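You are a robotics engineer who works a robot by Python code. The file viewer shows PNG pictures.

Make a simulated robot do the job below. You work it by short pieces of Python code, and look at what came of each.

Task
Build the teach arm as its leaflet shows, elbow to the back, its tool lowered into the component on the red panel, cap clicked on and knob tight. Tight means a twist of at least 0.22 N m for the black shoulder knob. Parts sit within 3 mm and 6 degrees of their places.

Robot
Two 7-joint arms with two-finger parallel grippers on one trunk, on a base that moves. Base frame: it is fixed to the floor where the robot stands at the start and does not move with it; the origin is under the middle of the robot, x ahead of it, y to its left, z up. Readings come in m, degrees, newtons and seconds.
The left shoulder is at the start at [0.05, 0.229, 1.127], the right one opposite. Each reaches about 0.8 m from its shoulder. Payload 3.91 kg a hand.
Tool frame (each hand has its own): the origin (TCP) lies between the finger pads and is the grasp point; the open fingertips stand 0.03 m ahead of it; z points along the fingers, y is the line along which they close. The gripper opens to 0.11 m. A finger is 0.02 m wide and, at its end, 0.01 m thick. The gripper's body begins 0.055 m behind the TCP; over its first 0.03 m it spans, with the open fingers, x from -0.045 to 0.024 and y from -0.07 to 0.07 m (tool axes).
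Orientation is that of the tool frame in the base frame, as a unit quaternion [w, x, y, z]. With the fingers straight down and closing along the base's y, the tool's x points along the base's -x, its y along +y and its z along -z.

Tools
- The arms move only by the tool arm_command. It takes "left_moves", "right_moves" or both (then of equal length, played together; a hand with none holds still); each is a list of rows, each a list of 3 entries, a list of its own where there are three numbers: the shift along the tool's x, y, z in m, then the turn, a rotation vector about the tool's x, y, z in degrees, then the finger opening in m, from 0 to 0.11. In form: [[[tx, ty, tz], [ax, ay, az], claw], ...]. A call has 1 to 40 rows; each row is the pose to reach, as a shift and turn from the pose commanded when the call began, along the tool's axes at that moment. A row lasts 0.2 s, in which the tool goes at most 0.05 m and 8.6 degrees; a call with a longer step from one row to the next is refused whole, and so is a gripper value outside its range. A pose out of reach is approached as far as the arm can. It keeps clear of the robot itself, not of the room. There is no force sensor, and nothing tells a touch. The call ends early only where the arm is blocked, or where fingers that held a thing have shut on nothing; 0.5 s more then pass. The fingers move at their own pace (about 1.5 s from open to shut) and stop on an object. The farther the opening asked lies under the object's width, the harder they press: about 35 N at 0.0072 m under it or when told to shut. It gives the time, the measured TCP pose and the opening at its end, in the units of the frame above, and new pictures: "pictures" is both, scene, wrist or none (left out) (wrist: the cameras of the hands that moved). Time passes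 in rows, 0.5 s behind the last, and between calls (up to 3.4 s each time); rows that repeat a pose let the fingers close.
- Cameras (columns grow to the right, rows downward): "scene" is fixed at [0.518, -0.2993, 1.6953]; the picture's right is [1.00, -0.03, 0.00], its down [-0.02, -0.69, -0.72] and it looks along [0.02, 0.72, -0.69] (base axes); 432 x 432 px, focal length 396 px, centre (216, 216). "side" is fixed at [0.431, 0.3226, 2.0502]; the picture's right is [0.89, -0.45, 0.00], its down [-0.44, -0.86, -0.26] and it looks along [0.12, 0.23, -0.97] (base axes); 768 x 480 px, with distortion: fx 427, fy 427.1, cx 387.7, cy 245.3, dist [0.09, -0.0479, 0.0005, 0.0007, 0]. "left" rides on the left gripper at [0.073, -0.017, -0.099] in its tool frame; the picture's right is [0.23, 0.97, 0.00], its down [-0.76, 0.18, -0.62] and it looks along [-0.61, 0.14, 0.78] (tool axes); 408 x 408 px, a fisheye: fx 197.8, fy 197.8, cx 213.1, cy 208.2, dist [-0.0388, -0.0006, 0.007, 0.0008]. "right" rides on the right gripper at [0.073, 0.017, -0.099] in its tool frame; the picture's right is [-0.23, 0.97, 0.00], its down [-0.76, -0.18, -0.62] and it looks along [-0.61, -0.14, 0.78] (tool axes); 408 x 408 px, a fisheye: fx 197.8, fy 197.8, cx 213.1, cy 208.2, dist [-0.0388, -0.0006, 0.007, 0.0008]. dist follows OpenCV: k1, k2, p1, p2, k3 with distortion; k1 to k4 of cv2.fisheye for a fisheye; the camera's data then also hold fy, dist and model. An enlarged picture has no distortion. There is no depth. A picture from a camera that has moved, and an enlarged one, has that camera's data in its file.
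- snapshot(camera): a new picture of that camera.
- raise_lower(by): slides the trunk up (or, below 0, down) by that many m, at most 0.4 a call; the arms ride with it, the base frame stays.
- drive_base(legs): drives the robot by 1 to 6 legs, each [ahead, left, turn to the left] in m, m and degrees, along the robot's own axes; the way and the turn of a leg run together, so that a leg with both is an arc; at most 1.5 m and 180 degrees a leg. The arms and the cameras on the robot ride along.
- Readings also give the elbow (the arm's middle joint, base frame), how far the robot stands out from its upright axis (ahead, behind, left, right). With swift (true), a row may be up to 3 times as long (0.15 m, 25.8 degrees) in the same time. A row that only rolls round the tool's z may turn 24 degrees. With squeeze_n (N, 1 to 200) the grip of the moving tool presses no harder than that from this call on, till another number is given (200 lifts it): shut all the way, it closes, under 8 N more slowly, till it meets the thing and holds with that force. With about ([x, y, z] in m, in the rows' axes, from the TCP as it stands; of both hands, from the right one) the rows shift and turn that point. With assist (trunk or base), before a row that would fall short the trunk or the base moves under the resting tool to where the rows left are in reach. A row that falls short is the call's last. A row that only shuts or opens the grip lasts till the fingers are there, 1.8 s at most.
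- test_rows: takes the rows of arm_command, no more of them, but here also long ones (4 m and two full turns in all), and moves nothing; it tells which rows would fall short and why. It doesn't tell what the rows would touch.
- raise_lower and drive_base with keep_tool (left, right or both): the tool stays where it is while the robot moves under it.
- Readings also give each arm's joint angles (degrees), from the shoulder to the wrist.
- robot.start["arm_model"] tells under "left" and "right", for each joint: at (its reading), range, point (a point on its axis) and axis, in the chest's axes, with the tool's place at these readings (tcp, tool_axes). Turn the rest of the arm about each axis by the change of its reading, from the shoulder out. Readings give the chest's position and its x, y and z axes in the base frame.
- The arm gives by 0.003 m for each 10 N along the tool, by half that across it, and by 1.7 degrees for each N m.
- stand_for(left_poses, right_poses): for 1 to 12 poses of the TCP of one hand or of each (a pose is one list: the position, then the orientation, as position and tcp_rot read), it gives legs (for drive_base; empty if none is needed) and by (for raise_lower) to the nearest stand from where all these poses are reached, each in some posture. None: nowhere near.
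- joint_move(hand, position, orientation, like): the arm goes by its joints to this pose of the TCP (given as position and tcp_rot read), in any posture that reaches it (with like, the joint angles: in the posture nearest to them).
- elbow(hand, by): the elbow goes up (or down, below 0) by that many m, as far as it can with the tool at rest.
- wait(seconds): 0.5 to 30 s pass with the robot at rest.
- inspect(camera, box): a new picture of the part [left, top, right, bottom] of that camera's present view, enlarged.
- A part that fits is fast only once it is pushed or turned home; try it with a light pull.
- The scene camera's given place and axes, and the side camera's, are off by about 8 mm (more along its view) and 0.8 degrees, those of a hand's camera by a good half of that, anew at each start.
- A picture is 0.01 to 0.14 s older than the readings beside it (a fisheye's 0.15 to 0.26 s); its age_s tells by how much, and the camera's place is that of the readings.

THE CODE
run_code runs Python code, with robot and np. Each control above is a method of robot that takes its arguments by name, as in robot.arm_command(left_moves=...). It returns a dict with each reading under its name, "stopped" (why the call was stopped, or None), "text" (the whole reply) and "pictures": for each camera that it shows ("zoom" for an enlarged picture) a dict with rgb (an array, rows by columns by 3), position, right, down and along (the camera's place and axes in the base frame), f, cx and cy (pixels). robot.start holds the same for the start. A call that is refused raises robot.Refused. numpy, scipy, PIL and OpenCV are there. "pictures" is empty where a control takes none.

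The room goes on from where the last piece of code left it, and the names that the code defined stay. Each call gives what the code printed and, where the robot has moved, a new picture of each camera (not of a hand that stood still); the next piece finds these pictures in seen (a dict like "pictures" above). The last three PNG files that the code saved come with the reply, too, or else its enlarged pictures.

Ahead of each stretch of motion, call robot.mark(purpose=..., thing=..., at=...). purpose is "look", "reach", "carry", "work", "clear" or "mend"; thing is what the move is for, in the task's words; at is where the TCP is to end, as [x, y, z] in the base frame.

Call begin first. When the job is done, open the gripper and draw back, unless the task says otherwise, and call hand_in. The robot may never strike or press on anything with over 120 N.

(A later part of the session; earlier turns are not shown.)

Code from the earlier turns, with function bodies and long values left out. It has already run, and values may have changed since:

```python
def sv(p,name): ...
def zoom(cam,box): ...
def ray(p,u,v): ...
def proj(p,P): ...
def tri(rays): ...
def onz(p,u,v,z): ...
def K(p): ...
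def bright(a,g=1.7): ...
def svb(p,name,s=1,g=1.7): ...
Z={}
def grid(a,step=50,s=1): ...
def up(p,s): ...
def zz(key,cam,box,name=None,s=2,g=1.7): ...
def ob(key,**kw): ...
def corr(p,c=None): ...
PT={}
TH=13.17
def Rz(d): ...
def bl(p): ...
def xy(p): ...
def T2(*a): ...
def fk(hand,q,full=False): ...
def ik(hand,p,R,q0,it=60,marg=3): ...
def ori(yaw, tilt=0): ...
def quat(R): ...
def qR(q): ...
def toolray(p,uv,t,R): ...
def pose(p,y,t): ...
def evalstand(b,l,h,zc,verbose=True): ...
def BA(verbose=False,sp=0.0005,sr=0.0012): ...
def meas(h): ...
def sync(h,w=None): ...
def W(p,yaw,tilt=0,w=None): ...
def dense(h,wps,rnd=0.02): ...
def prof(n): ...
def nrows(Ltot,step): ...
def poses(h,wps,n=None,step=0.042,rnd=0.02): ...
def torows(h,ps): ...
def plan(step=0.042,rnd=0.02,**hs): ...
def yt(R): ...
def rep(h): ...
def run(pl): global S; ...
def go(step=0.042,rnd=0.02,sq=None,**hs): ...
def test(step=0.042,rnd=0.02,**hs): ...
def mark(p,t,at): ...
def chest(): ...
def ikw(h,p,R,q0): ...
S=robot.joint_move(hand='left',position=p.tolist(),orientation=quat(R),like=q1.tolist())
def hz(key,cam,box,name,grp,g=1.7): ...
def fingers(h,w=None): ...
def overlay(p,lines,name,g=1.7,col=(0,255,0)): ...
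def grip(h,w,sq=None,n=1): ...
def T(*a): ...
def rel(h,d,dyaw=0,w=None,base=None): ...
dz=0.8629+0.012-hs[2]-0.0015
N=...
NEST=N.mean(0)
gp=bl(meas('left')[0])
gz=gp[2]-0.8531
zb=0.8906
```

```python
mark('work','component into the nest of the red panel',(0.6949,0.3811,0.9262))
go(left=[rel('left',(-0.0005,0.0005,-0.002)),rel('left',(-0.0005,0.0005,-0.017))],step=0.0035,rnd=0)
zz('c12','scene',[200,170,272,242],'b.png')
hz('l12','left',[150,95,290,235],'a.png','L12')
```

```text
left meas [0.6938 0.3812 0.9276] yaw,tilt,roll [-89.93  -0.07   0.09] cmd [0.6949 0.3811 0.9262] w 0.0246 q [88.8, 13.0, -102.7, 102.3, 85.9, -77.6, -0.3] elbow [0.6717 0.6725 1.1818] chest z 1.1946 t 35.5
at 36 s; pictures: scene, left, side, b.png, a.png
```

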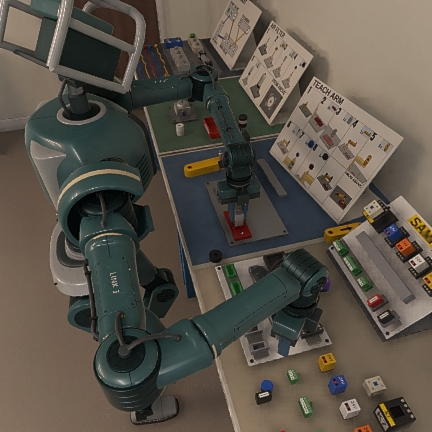

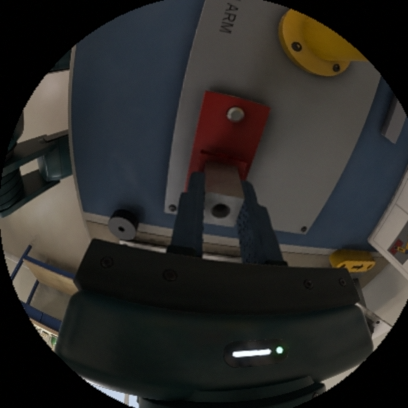

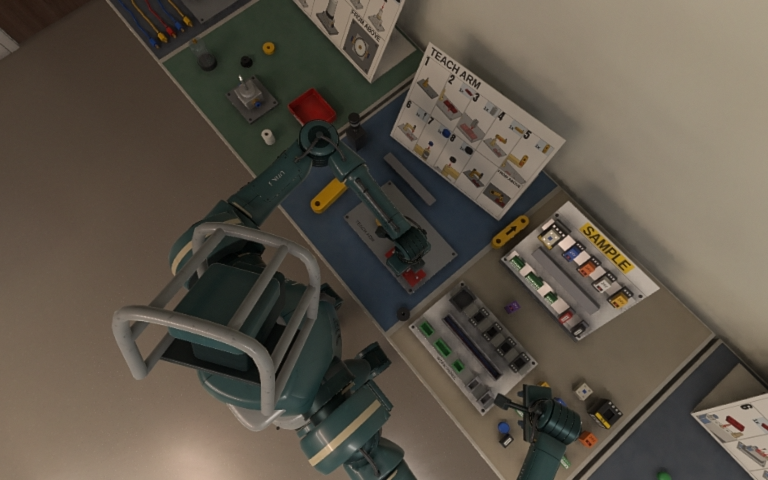

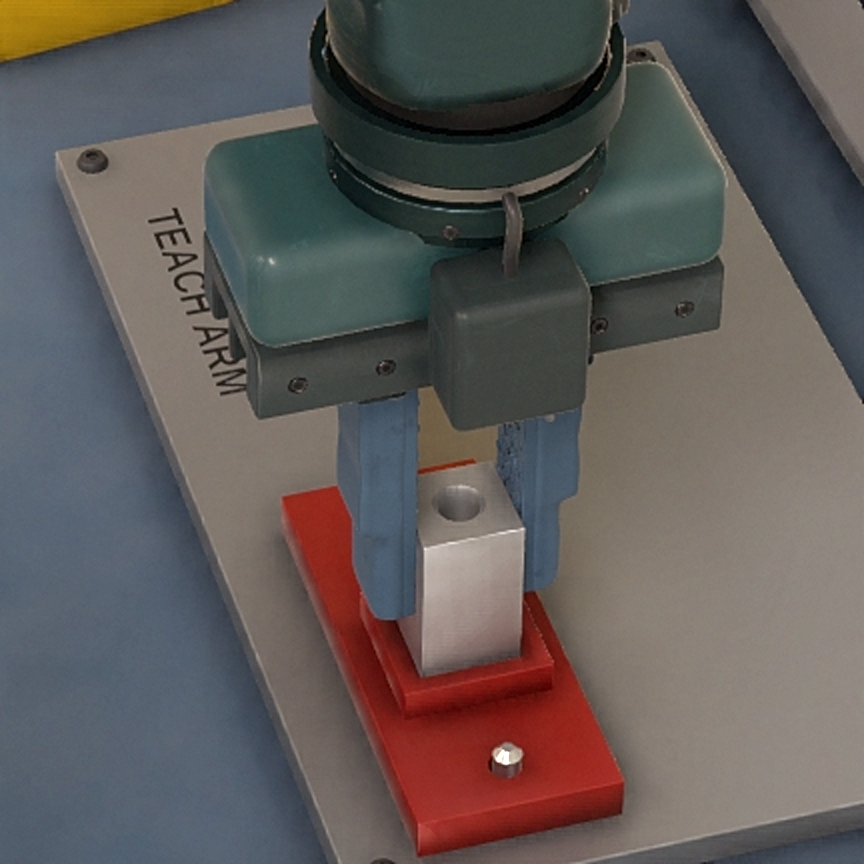

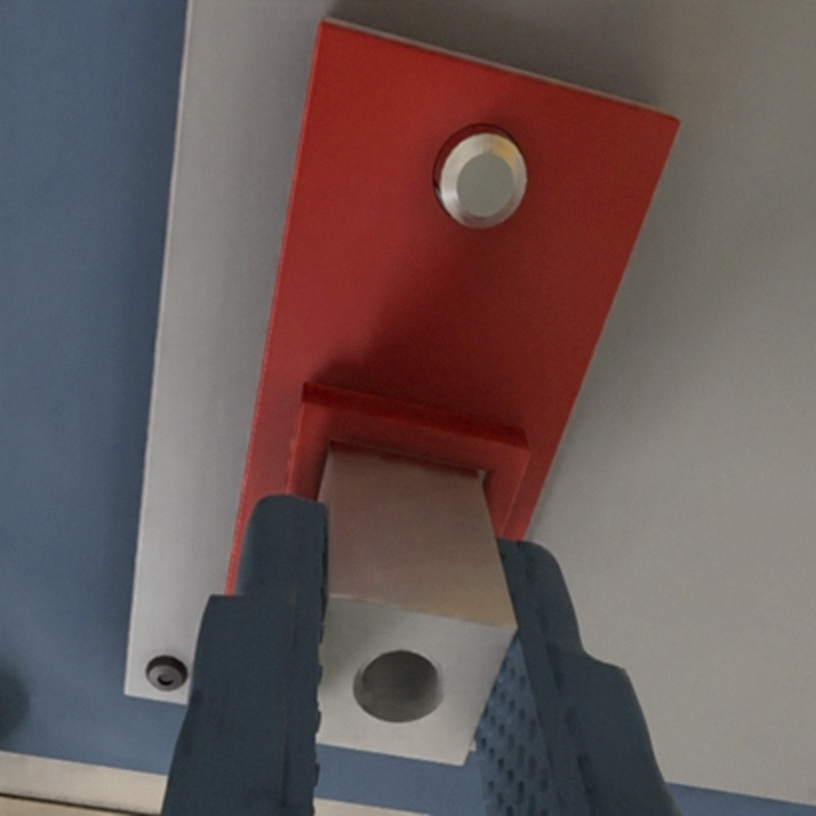

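```python
mark('clear','component',(0.695,0.381,0.99))
grip('left',0.042)
H=bl(PT['ulh']);E=bl(PT['ulp']);u=(E-H)[:2];L1=np.linalg.norm(u);u/=L1;yl=np.degrees(np.arctan2(u[1],u[0]));g=H[:2]+0.045*u;print(L1,yl,g)
mark('reach','upper link',(g[0],g[1],0.935))
go(left=[W((0.695,0.381,0.995),-90,0,0.045),W((0.645,0.52,1.005),-48,0,0.058),W((g[0],g[1]-0.015,0.99),yl-3),W((g[0],g[1],0.935),yl)],rnd=0.04,step=0.045)
zz('s13','side',[340,195,468,295],'c.png')
zz('c13','scene',[200,155,280,235],'b.png')
hz('l13','left',[150,85,310,245],'a.png','L13')
```

```text
left meas [0.6949 0.3808 0.9264] yaw,tilt,roll [-89.93  -0.07   0.09] cmd [0.6949 0.3811 0.9262] w 0.0416 q [88.6, 12.9, -102.8, 102.1, 85.8, -77.6, -0.3] elbow [0.6717 0.6738 1.183 ] chest z 1.1945 t 36.1
0.11527768399087392 7.004911462898091 [0.6616 0.6931]
left meas [0.6628 0.6926 0.9335] yaw,tilt,roll [ 6.98 -0.04 -0.23] cmd [0.6616 0.6931 0.935 ] w 0.0577 q [89.9, 73.9, -105.0, 125.9, 81.1, -77.7, 59.8] elbow [0.4712 0.913  1.1907] chest z 1.195 t 40.0
at 40 s; pictures: scene, left, side, c.png, b.png, a.png
```

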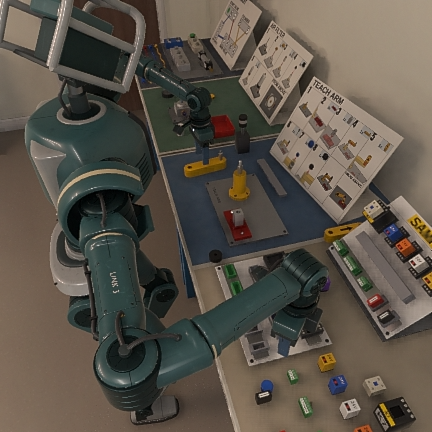

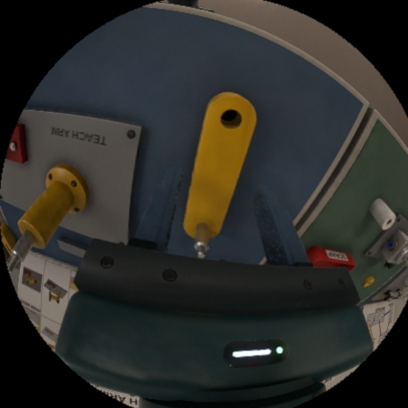

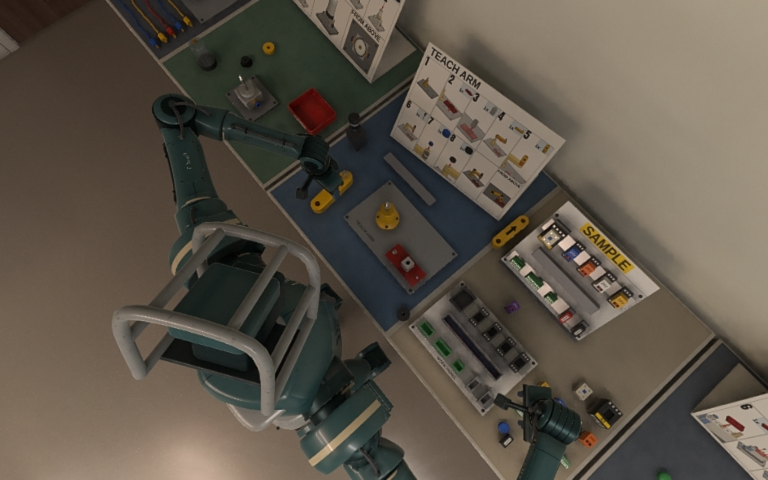

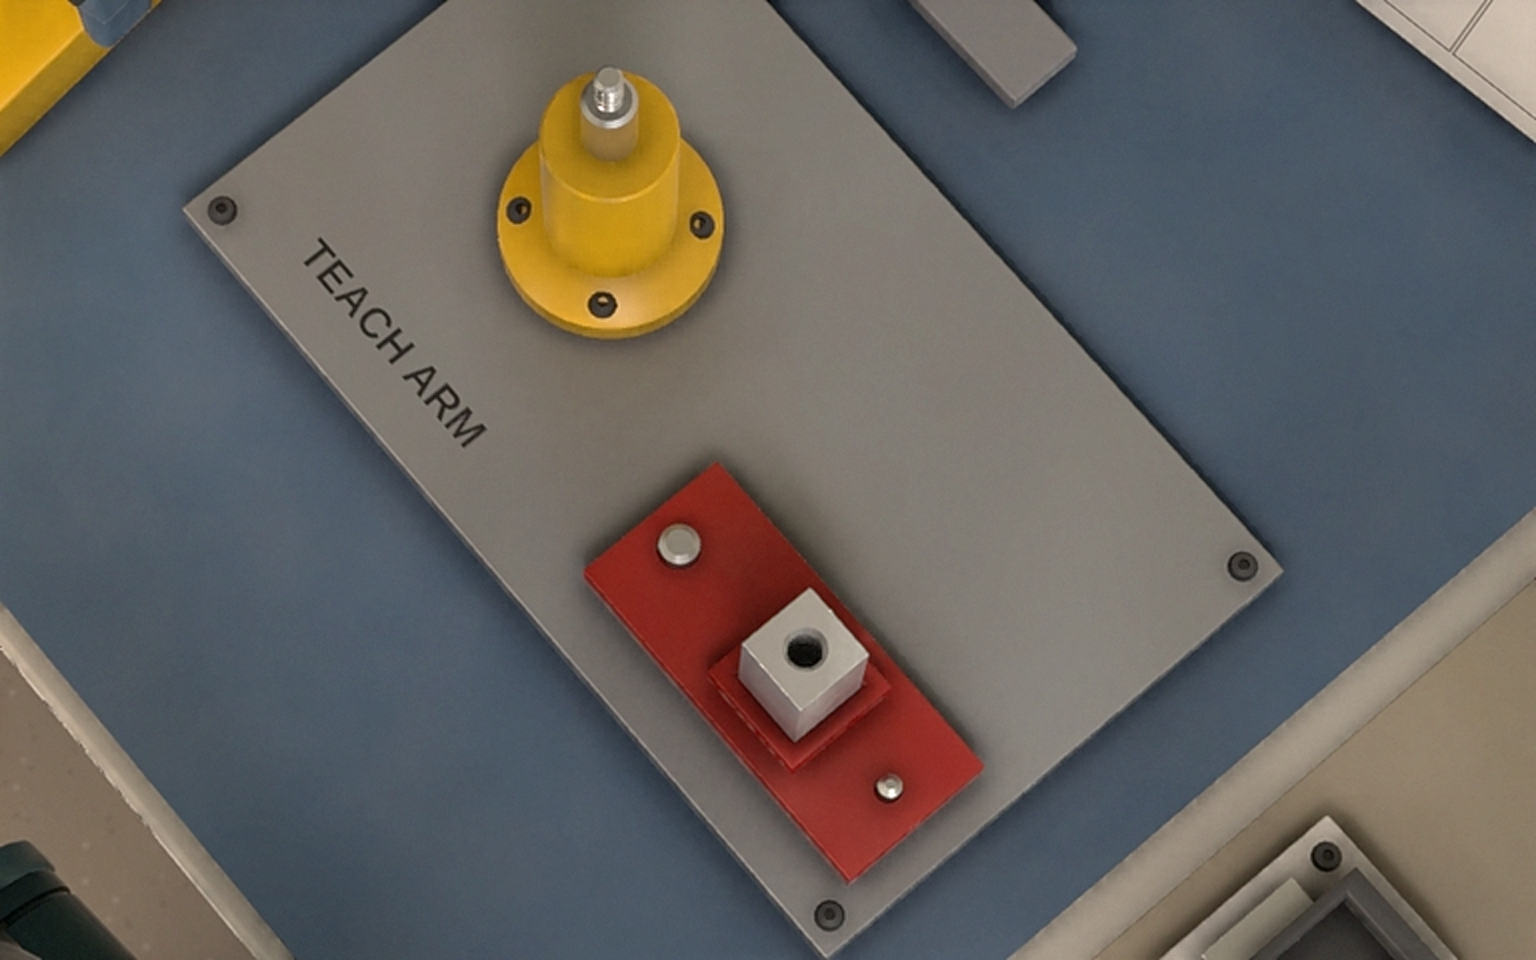

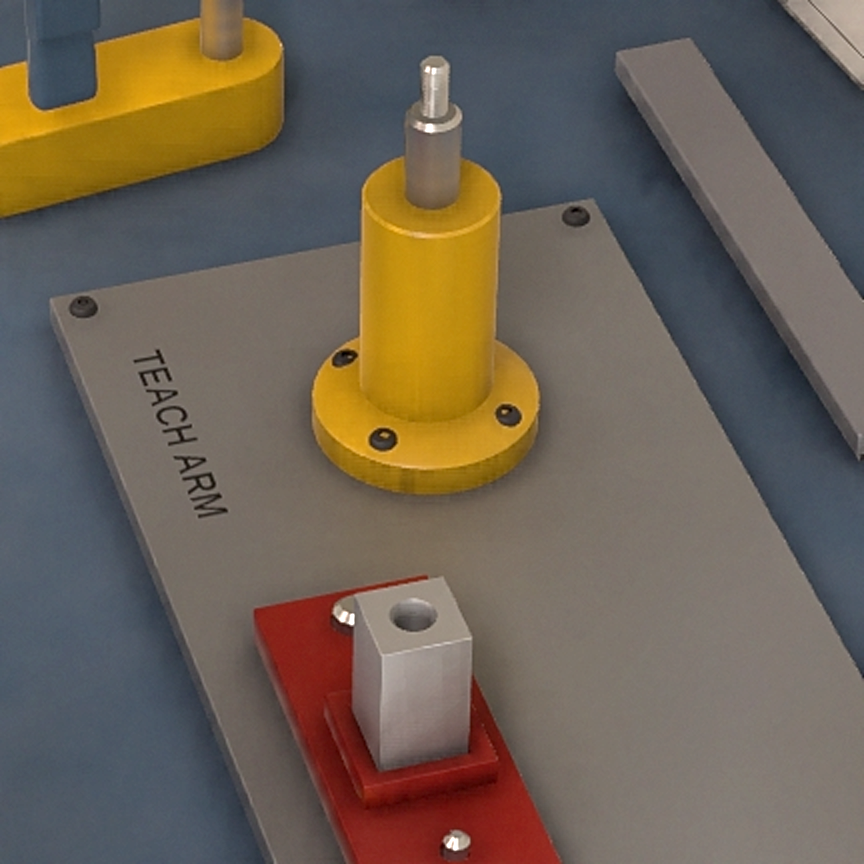

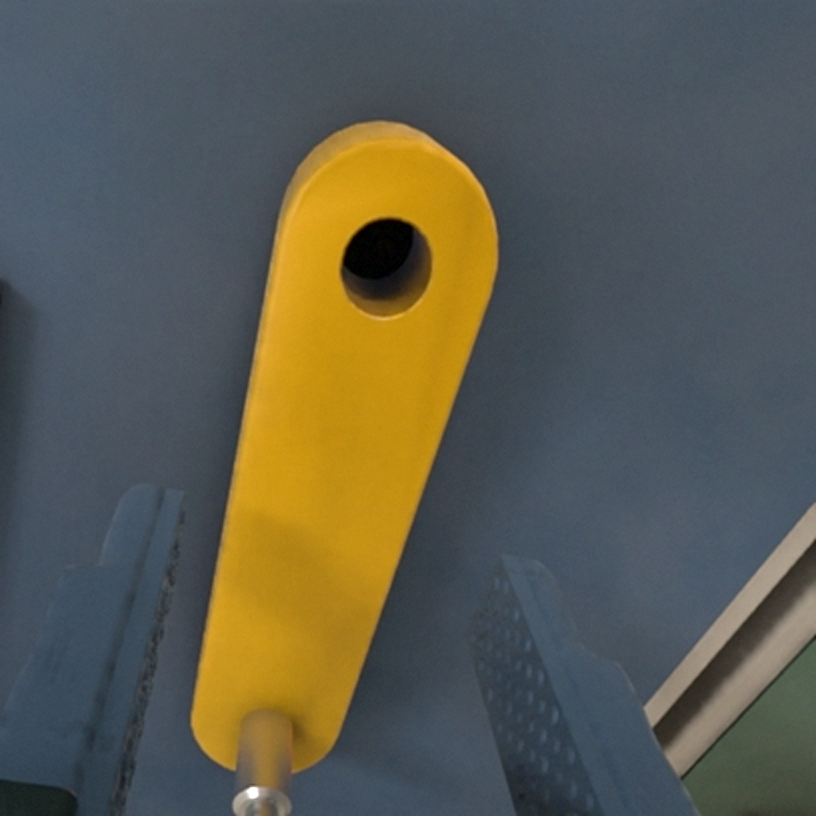

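```python
CK=np.array([T('c13',a,'s13',b) for a,b in[((355,594),(741,645)),((443,577),(809,587)),((472,638),(868,655)),((382,656),(799,714))]]);CH=CK.mean(0);print('comp',CH)
SH=T('c13',(435,62),'s13',(609,77));COL=T('c13',(432,195),'s13',(610,135));T('c13',(434,117),'s13',(609,104))
print('hand hole',bl(onz(corr(Z['l13']),386,268,0.8834)))
F1=bl(onz(corr(Z['s_fore']),590.5,550.5,PT['fh1'][2]));F2=bl(onz(corr(Z['s_fore']),884,308.5,PT['fh1'][2]));L2=np.linalg.norm(F2-F1);print(F1,F2,L2)
def solve2(Sh,C,L1,L2):
    d=C[:2]-Sh[:2];D=np.linalg.norm(d);a=np.arctan2(d[1],d[0])+np.arccos((L1**2+D**2-L2**2)/(2*L1*D))
    El=Sh[:2]+L1*np.array([np.cos(a),np.sin(a)]);e=C[:2]-El
    return np.degrees(a),El,np.degrees(np.arctan2(e[1],e[0]))
print(solve2(SH,CH,0.115,0.095),solve2(SH,CH,L1,L2))
mark('reach','upper link',(g[0],g[1],0.8855))
pl_=plan(left=[W((g[0],g[1],0.8855),yl,0,0.052)],step=0.02)
pl_['left'].append((pl_['left'][-1][0],pl_['left'][-1][1],0.025))
run(pl_)
hz('l14','left',[150,85,310,245],'a.png','L14')
zz('c14','scene',[170,115,242,187],'b.png')
```

```text
[0.6823 0.3928 0.9261] [0.37 0.37]
[0.7076 0.3933 0.9253] [0.03 0.03]
[0.7074 0.3678 0.9259] [0.09 0.09]
[0.6819 0.3673 0.9265] [0.47 0.47]
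comp [0.6948 0.3803 0.9259]
[0.746  0.5262 0.9953] [0.01 0.01]
[0.7462 0.5262 0.9482] [0.03 0.03]
[0.7456 0.5255 0.9767] [0.3 0.3]
hand hole [0.6153 0.6857 0.8834]
[0.9392 0.2702 0.8809] [1.0345 0.2684 0.8809] 0.09531557777017617
(np.float64(-71.59289533472783), array([0.7824, 0.4171]), np.float64(-157.22135818549742)) (np.float64(-71.42529431822355), array([0.7828, 0.4169]), np.float64(-157.4029484089928))
left meas [0.6605 0.6917 0.8867] yaw,tilt,roll [ 6.98 -0.02 -0.11] cmd [0.6616 0.6931 0.8855] w 0.0399 q [84.9, 71.4, -109.5, 123.0, 74.9, -70.7, 61.3] elbow [0.4815 0.9086 1.1805] chest z 1.1975 t 41.8
at 42 s; pictures: scene, left, side, a.png, b.png
```

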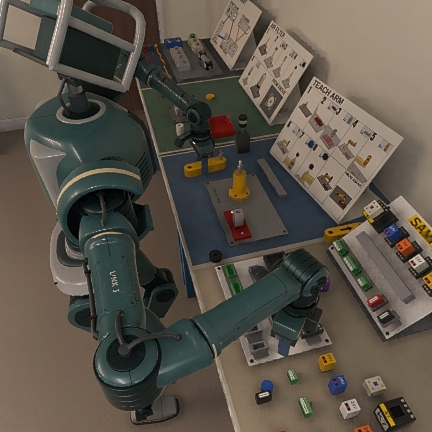

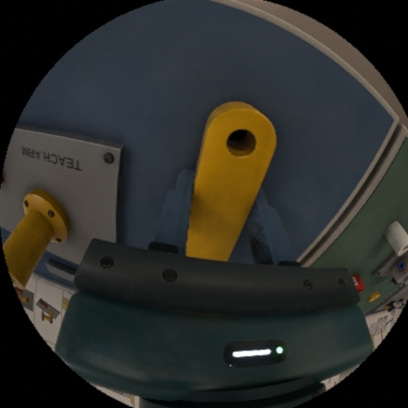

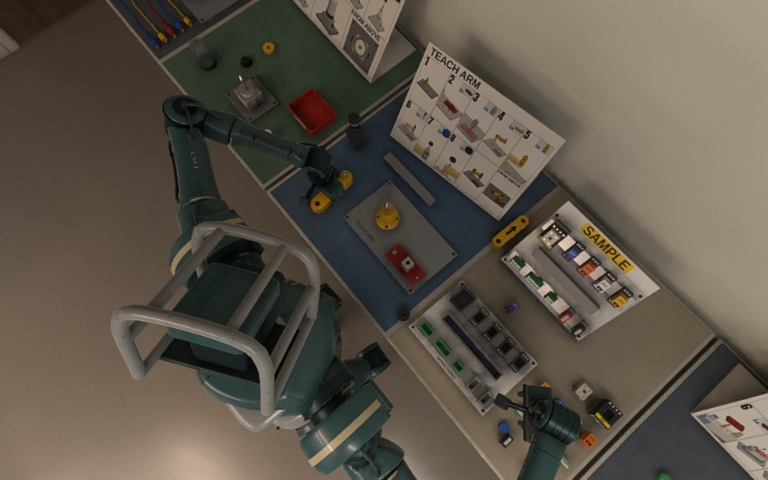

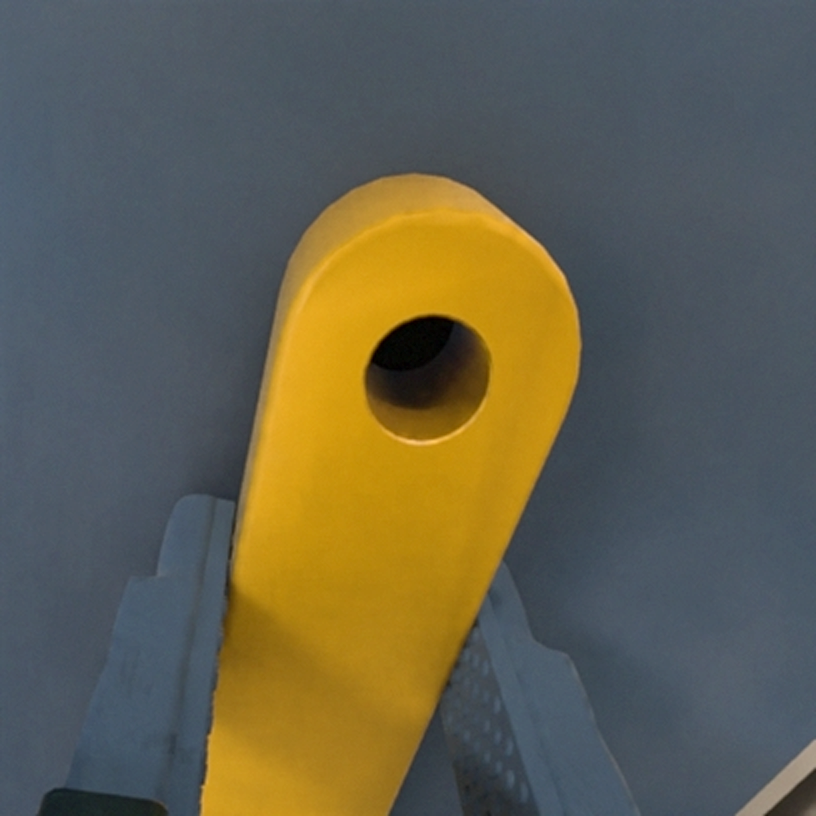

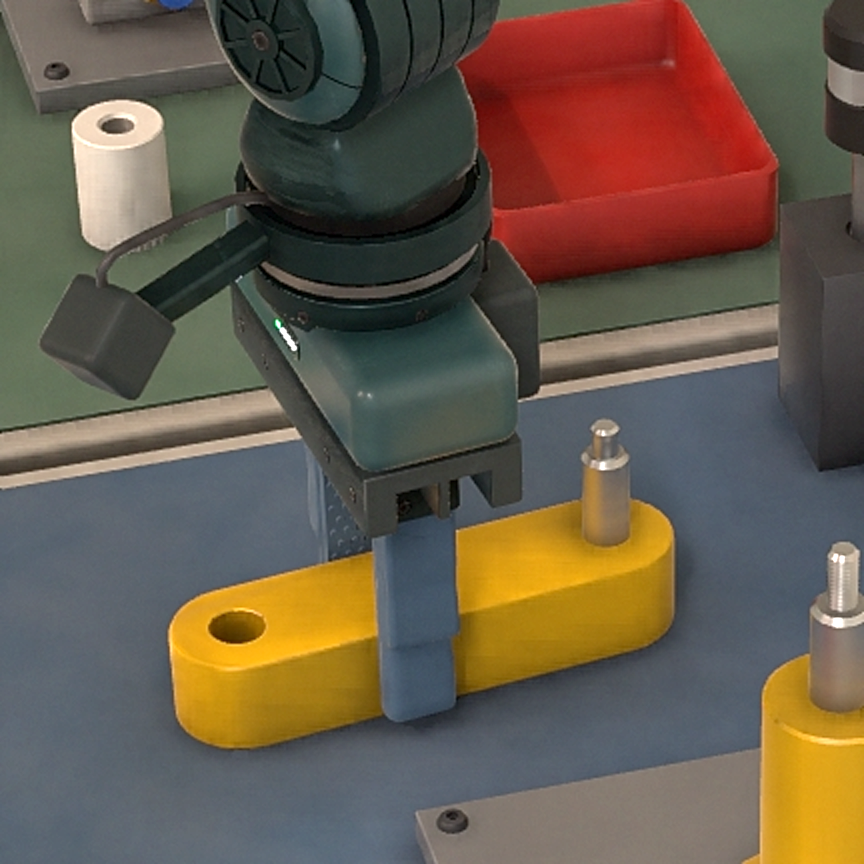

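```python
grip('left',0.025)
assert 0.03<S['left_gripper_width']<0.04
t,R=meas('left');hole_t=R.T@(onz(corr(Z['c14']),237,626,0.8834)-t);print('hole in tool',hole_t)
t0,R0_=Z['l14']['tcp'];print(R0_.T@(onz(corr(Z['l14']),428,379,0.8834)-t0))
A1=-71.5
Rp=ori(A1+TH);hole_t[1]=0
pp=bl(xy([SH[0],SH[1],SH[2]+0.030+0.006])-Rp@hole_t);print(pp)
mark('carry','upper link',(pp[0],pp[1],pp[2]-0.053))
go(left=[W((g[0],g[1],0.99),yl),W((0.69,0.665,1.06),-12),W((pp[0],pp[1],1.06),A1),W(pp,A1)],rnd=0.03,step=0.04)
hz('l15','left',[150,65,330,245],'a.png','L15')
zz('c15','scene',[215,115,295,195],'b.png')
zz('s15','side',[350,170,478,270],'c.png')
```

```text
left meas [0.6605 0.6917 0.8867] yaw,tilt,roll [ 6.98 -0.02 -0.11] cmd [0.6616 0.6931 0.8855] w 0.0399 q [84.9, 71.4, -109.5, 123.0, 74.9, -70.7, 61.3] elbow [0.4815 0.9086 1.1805] chest z 1.1975 t 42.1
hole in tool [0.0439 0.0017 0.0033]
[0.044  0.0004 0.0033]
[0.76   0.4846 1.0346]
left meas [0.7618 0.4865 1.0342] yaw,tilt,roll [-71.74   0.2    0.11] cmd [0.76   0.4846 1.0346] w 0.0399 q [97.4, 30.4, -94.2, 101.3, 96.1, -88.1, -1.2] elbow [0.6369 0.7611 1.2291] chest z 1.1967 t 46.0
at 46 s; pictures: scene, left, side, a.png, b.png, c.png
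```

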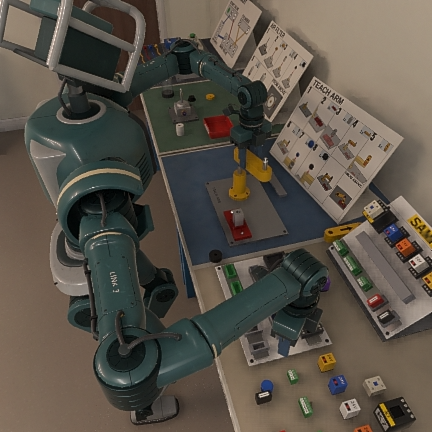

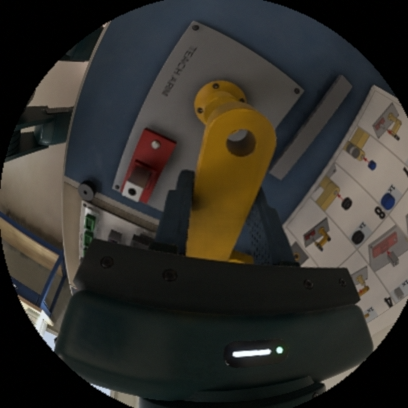

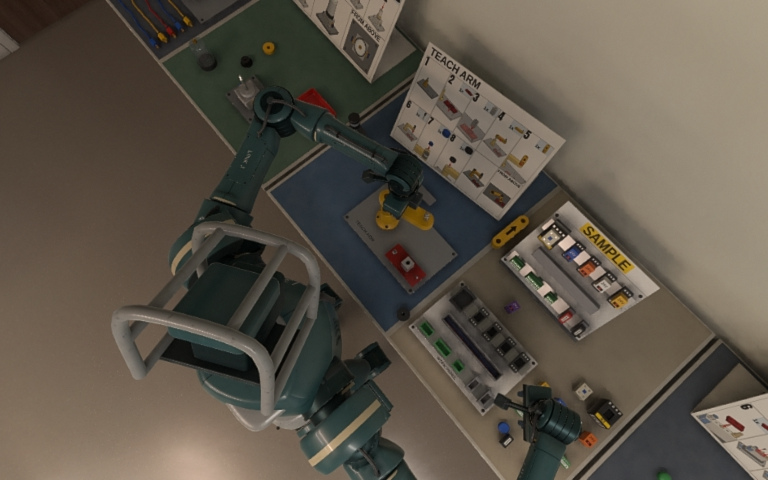

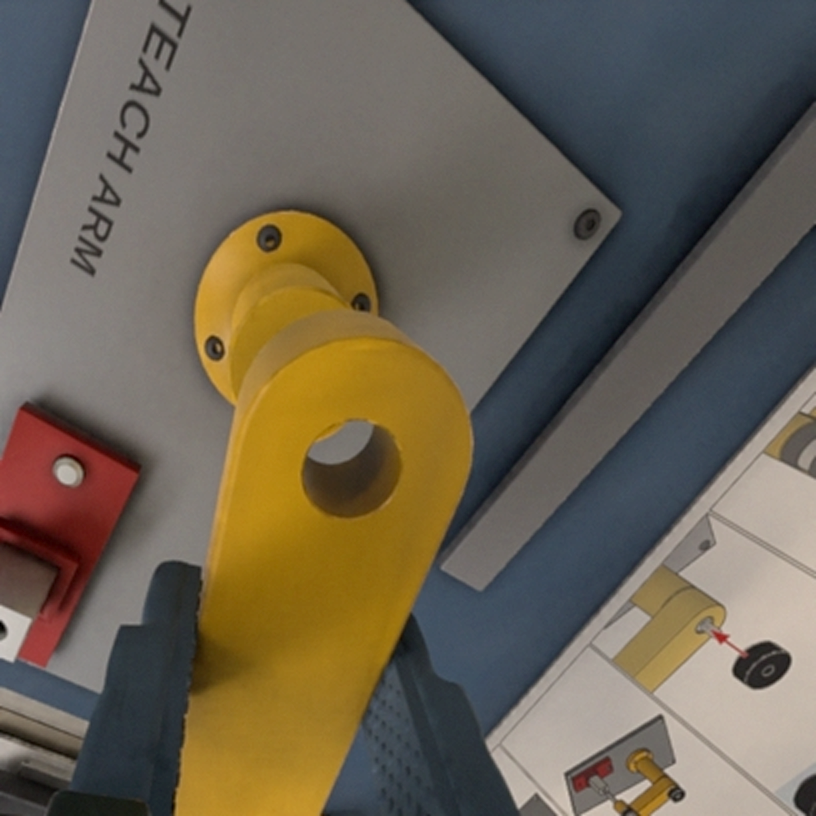

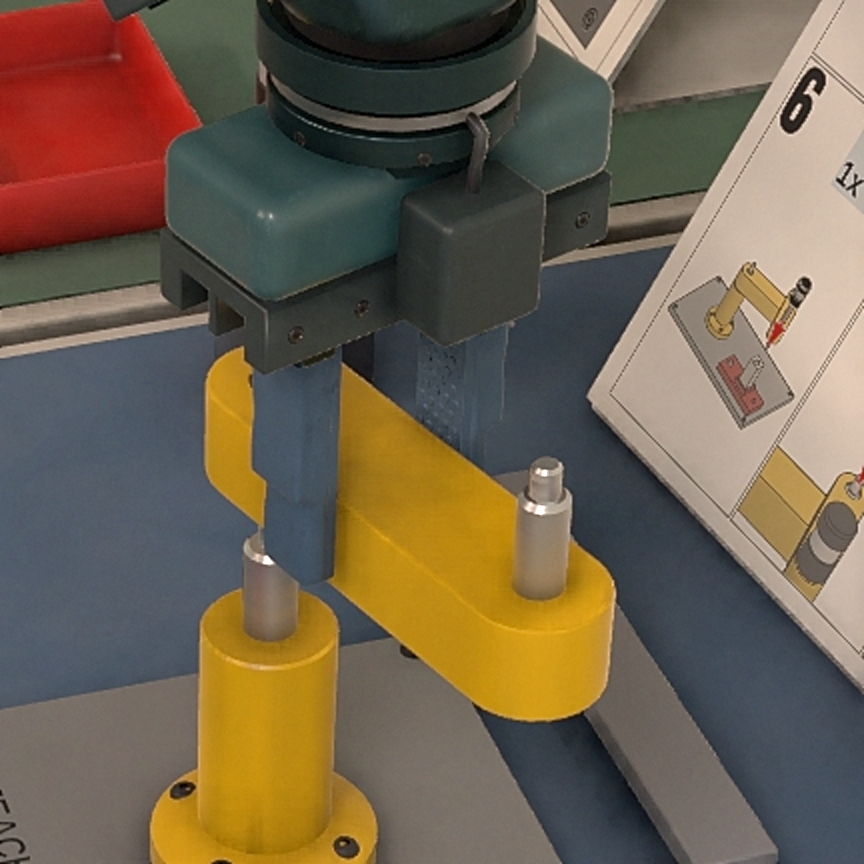

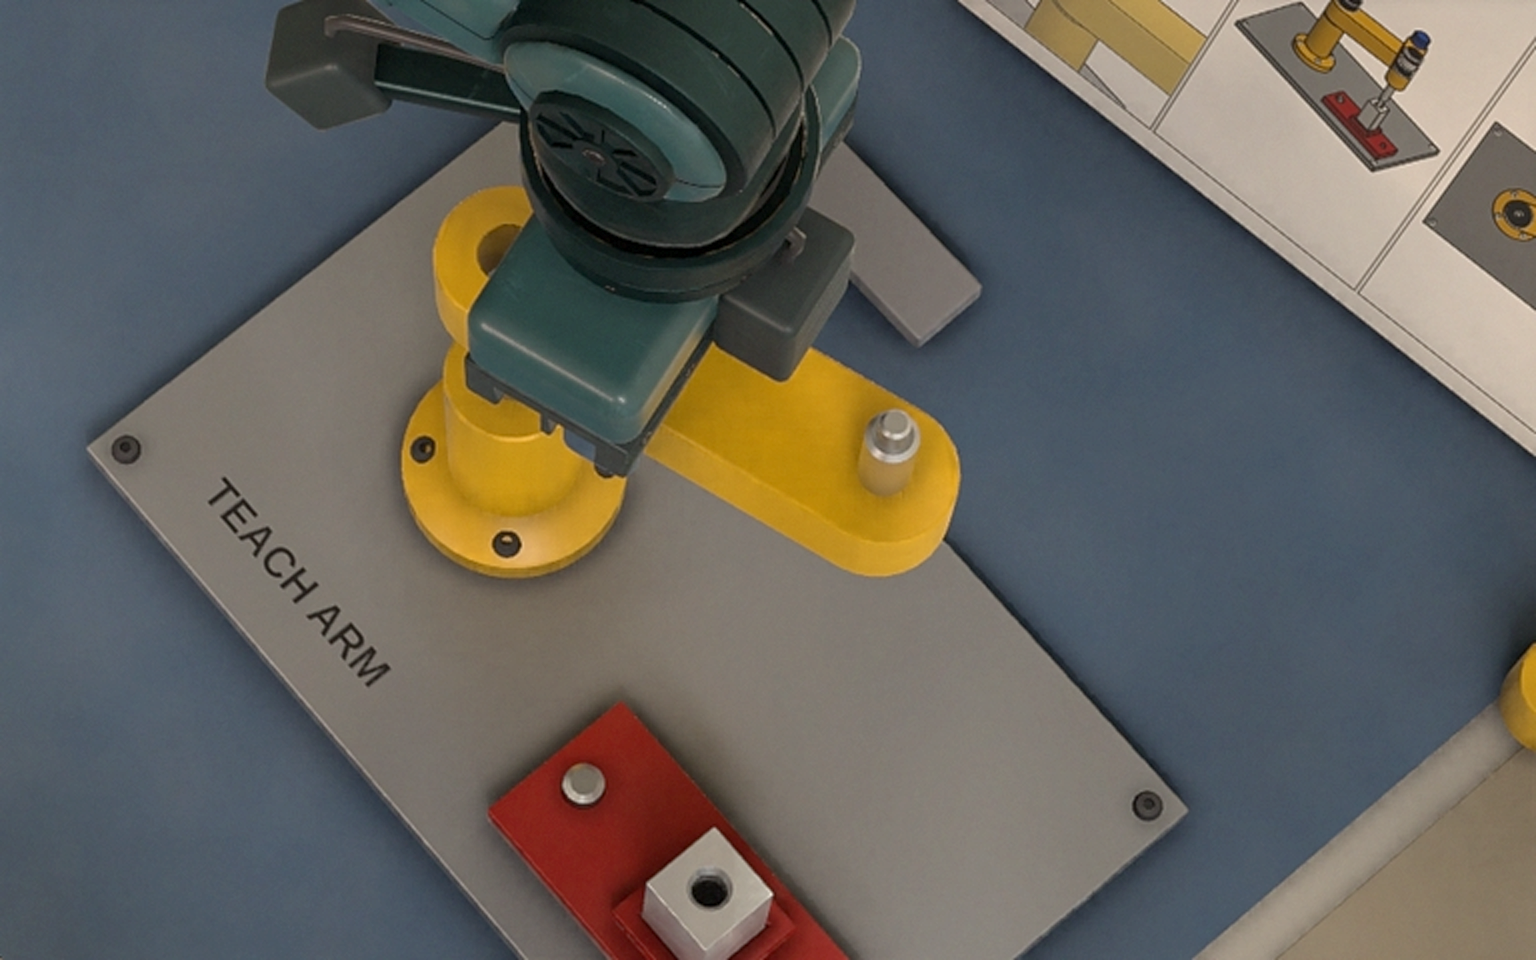

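```python
e=T('c15',(546,465),'s15',(896,420));print(bl(onz(corr(Z['s15']),508,253,e[2]-0.037)))
mark('work','upper link onto the shoulder pivot',(pp[0],pp[1],pp[2]-0.053))
go(left=[rel('left',(-0.0004,-0.0004,-0.019))],step=0.005)
hz('l16','left',[185,90,295,200],'a.png','L16')
zz('c16','scene',[215,115,295,195],'b.png')
zz('s16','side',[350,170,478,250],'c.png')
```

```text
[0.784  0.4215 1.0686] [0.34 0.34]
[0.7478 0.5302 1.0316]
left meas [0.7588 0.4835 1.0145] yaw,tilt,roll [-71.58   0.16  -0.04] cmd [0.7596 0.4842 1.0156] w 0.0399 q [96.4, 30.1, -96.2, 101.9, 94.8, -85.7, -0.4] elbow [0.6441 0.7623 1.2259] chest z 1.197 t 47.5
at 48 s; pictures: scene, left, side, a.png, b.png, c.png
```

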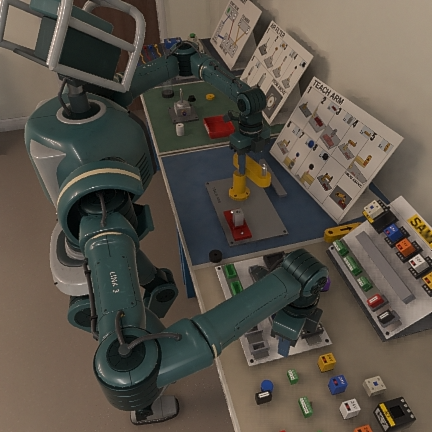

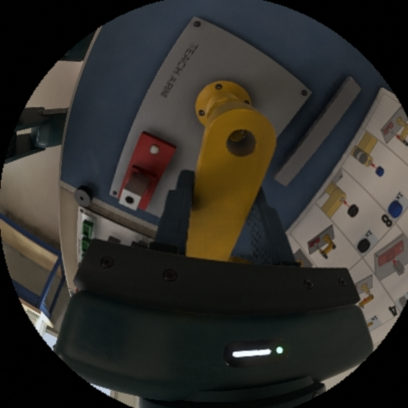

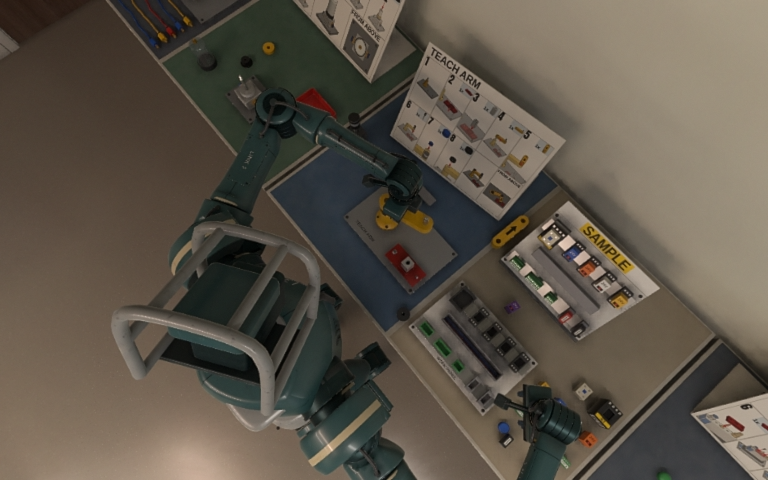

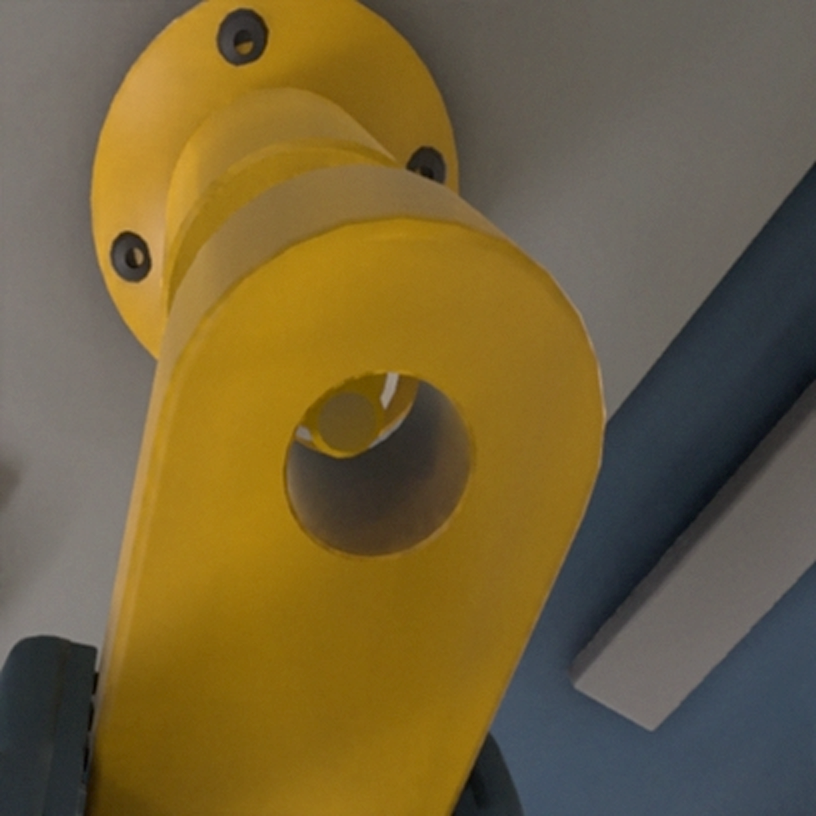

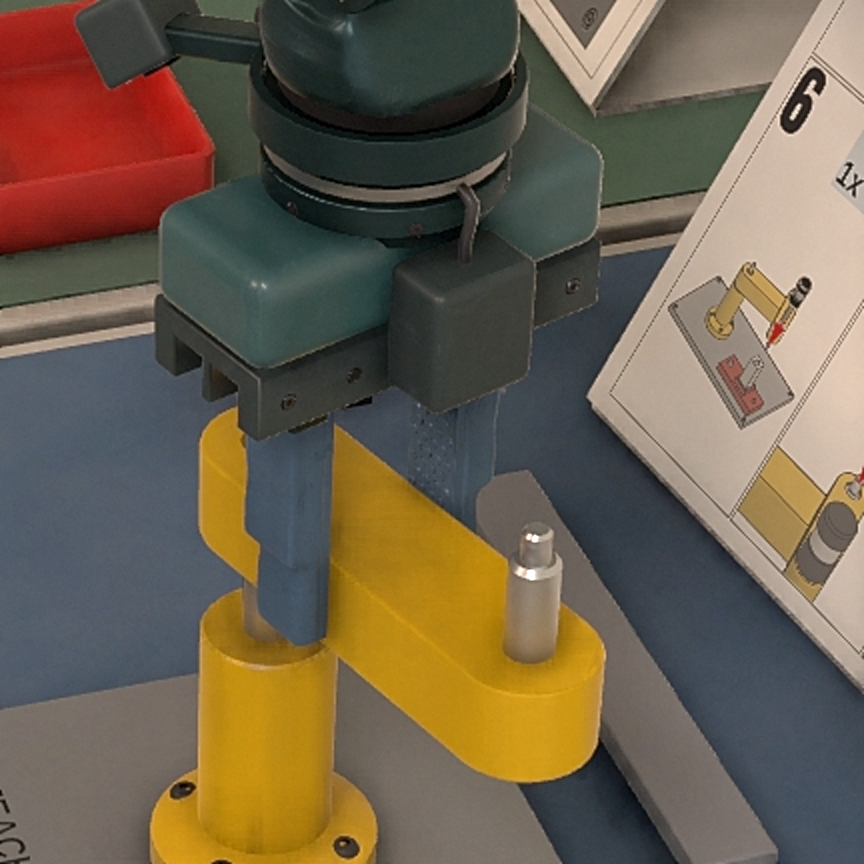

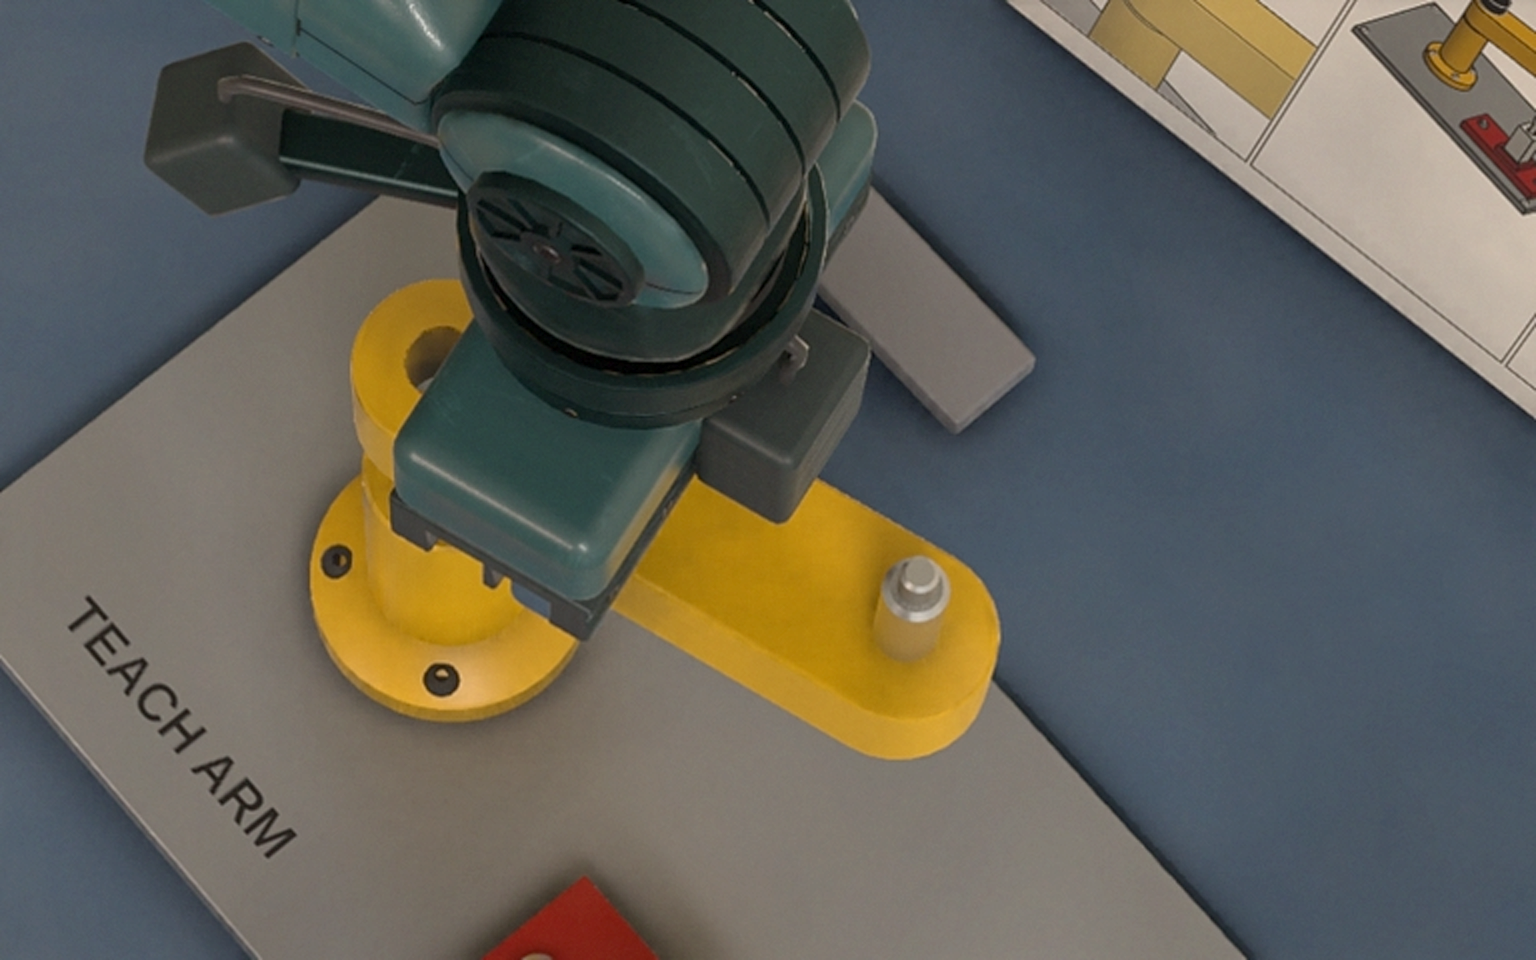

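```python
e=T('c16',(537,529),'s16',(920,571));zt=e[2]-0.037
h1=bl(onz(corr(Z['l16']),378,464,zt));s1=bl(onz(corr(Z['l16']),348,421,SH[2]));print(h1,s1,s1-h1)
h2=bl(onz(corr(Z['s16']),440,360,zt));print(h2,SH-h2)
d=((s1-h1)+(SH-h2))/2
assert np.abs(d[:2]).max()<0.0016
dz=COL[2]+0.030-zt
print(d,dz)
go(left=[rel('left',(d[0]*.7,d[1]*.7,-0.002),0.2),rel('left',(d[0]*.7,d[1]*.7,dz-0.001),0.2)],step=0.005,rnd=0)
zz('c17','scene',[215,125,295,205],'b.png')
zz('s17','side',[350,170,478,250],'c.png')
hz('l17','left',[185,90,295,200],'a.png','L17')
```

```text
[0.7816 0.4186 1.051 ] [0.15 0.15]
[0.7451 0.5267 1.014 ] [0.7459 0.5248 0.9953] [ 0.0007 -0.0019 -0.0188]
[0.7452 0.5282 1.014 ] [ 0.0009 -0.002  -0.0188]
Traceback (most recent call last):
  File "code42", line 5, in <module>
    assert np.abs(d[:2]).max()<0.0016
           ^^^^^^^^^^^^^^^^^^^^^^^^^^
AssertionError
at 48 s; pictures: none, as the robot has not moved
```

```python
dz=COL[2]+0.030-1.013
go(left=[rel('left',(0.0007,-0.0018,-0.001),0.1),rel('left',(0.0007,-0.0018,dz-0.0005),0.1)],step=0.0045,rnd=0)
zz('c17','scene',[215,125,295,205],'b.png')
zz('s17','side',[350,170,478,250],'c.png')
hz('l17','left',[185,90,295,200],'a.png','L17')
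```

```text
left meas [0.761  0.4817 0.9822] yaw,tilt,roll [-71.58   0.     0.  ] cmd [0.7603 0.4824 0.9803] w 0.0399 q [92.9, 29.6, -97.9, 101.4, 91.2, -83.0, -0.2] elbow [0.6448 0.7606 1.2074] chest z 1.1971 t 49.6
at 50 s; pictures: scene, left, side, b.png, c.png, a.png
```

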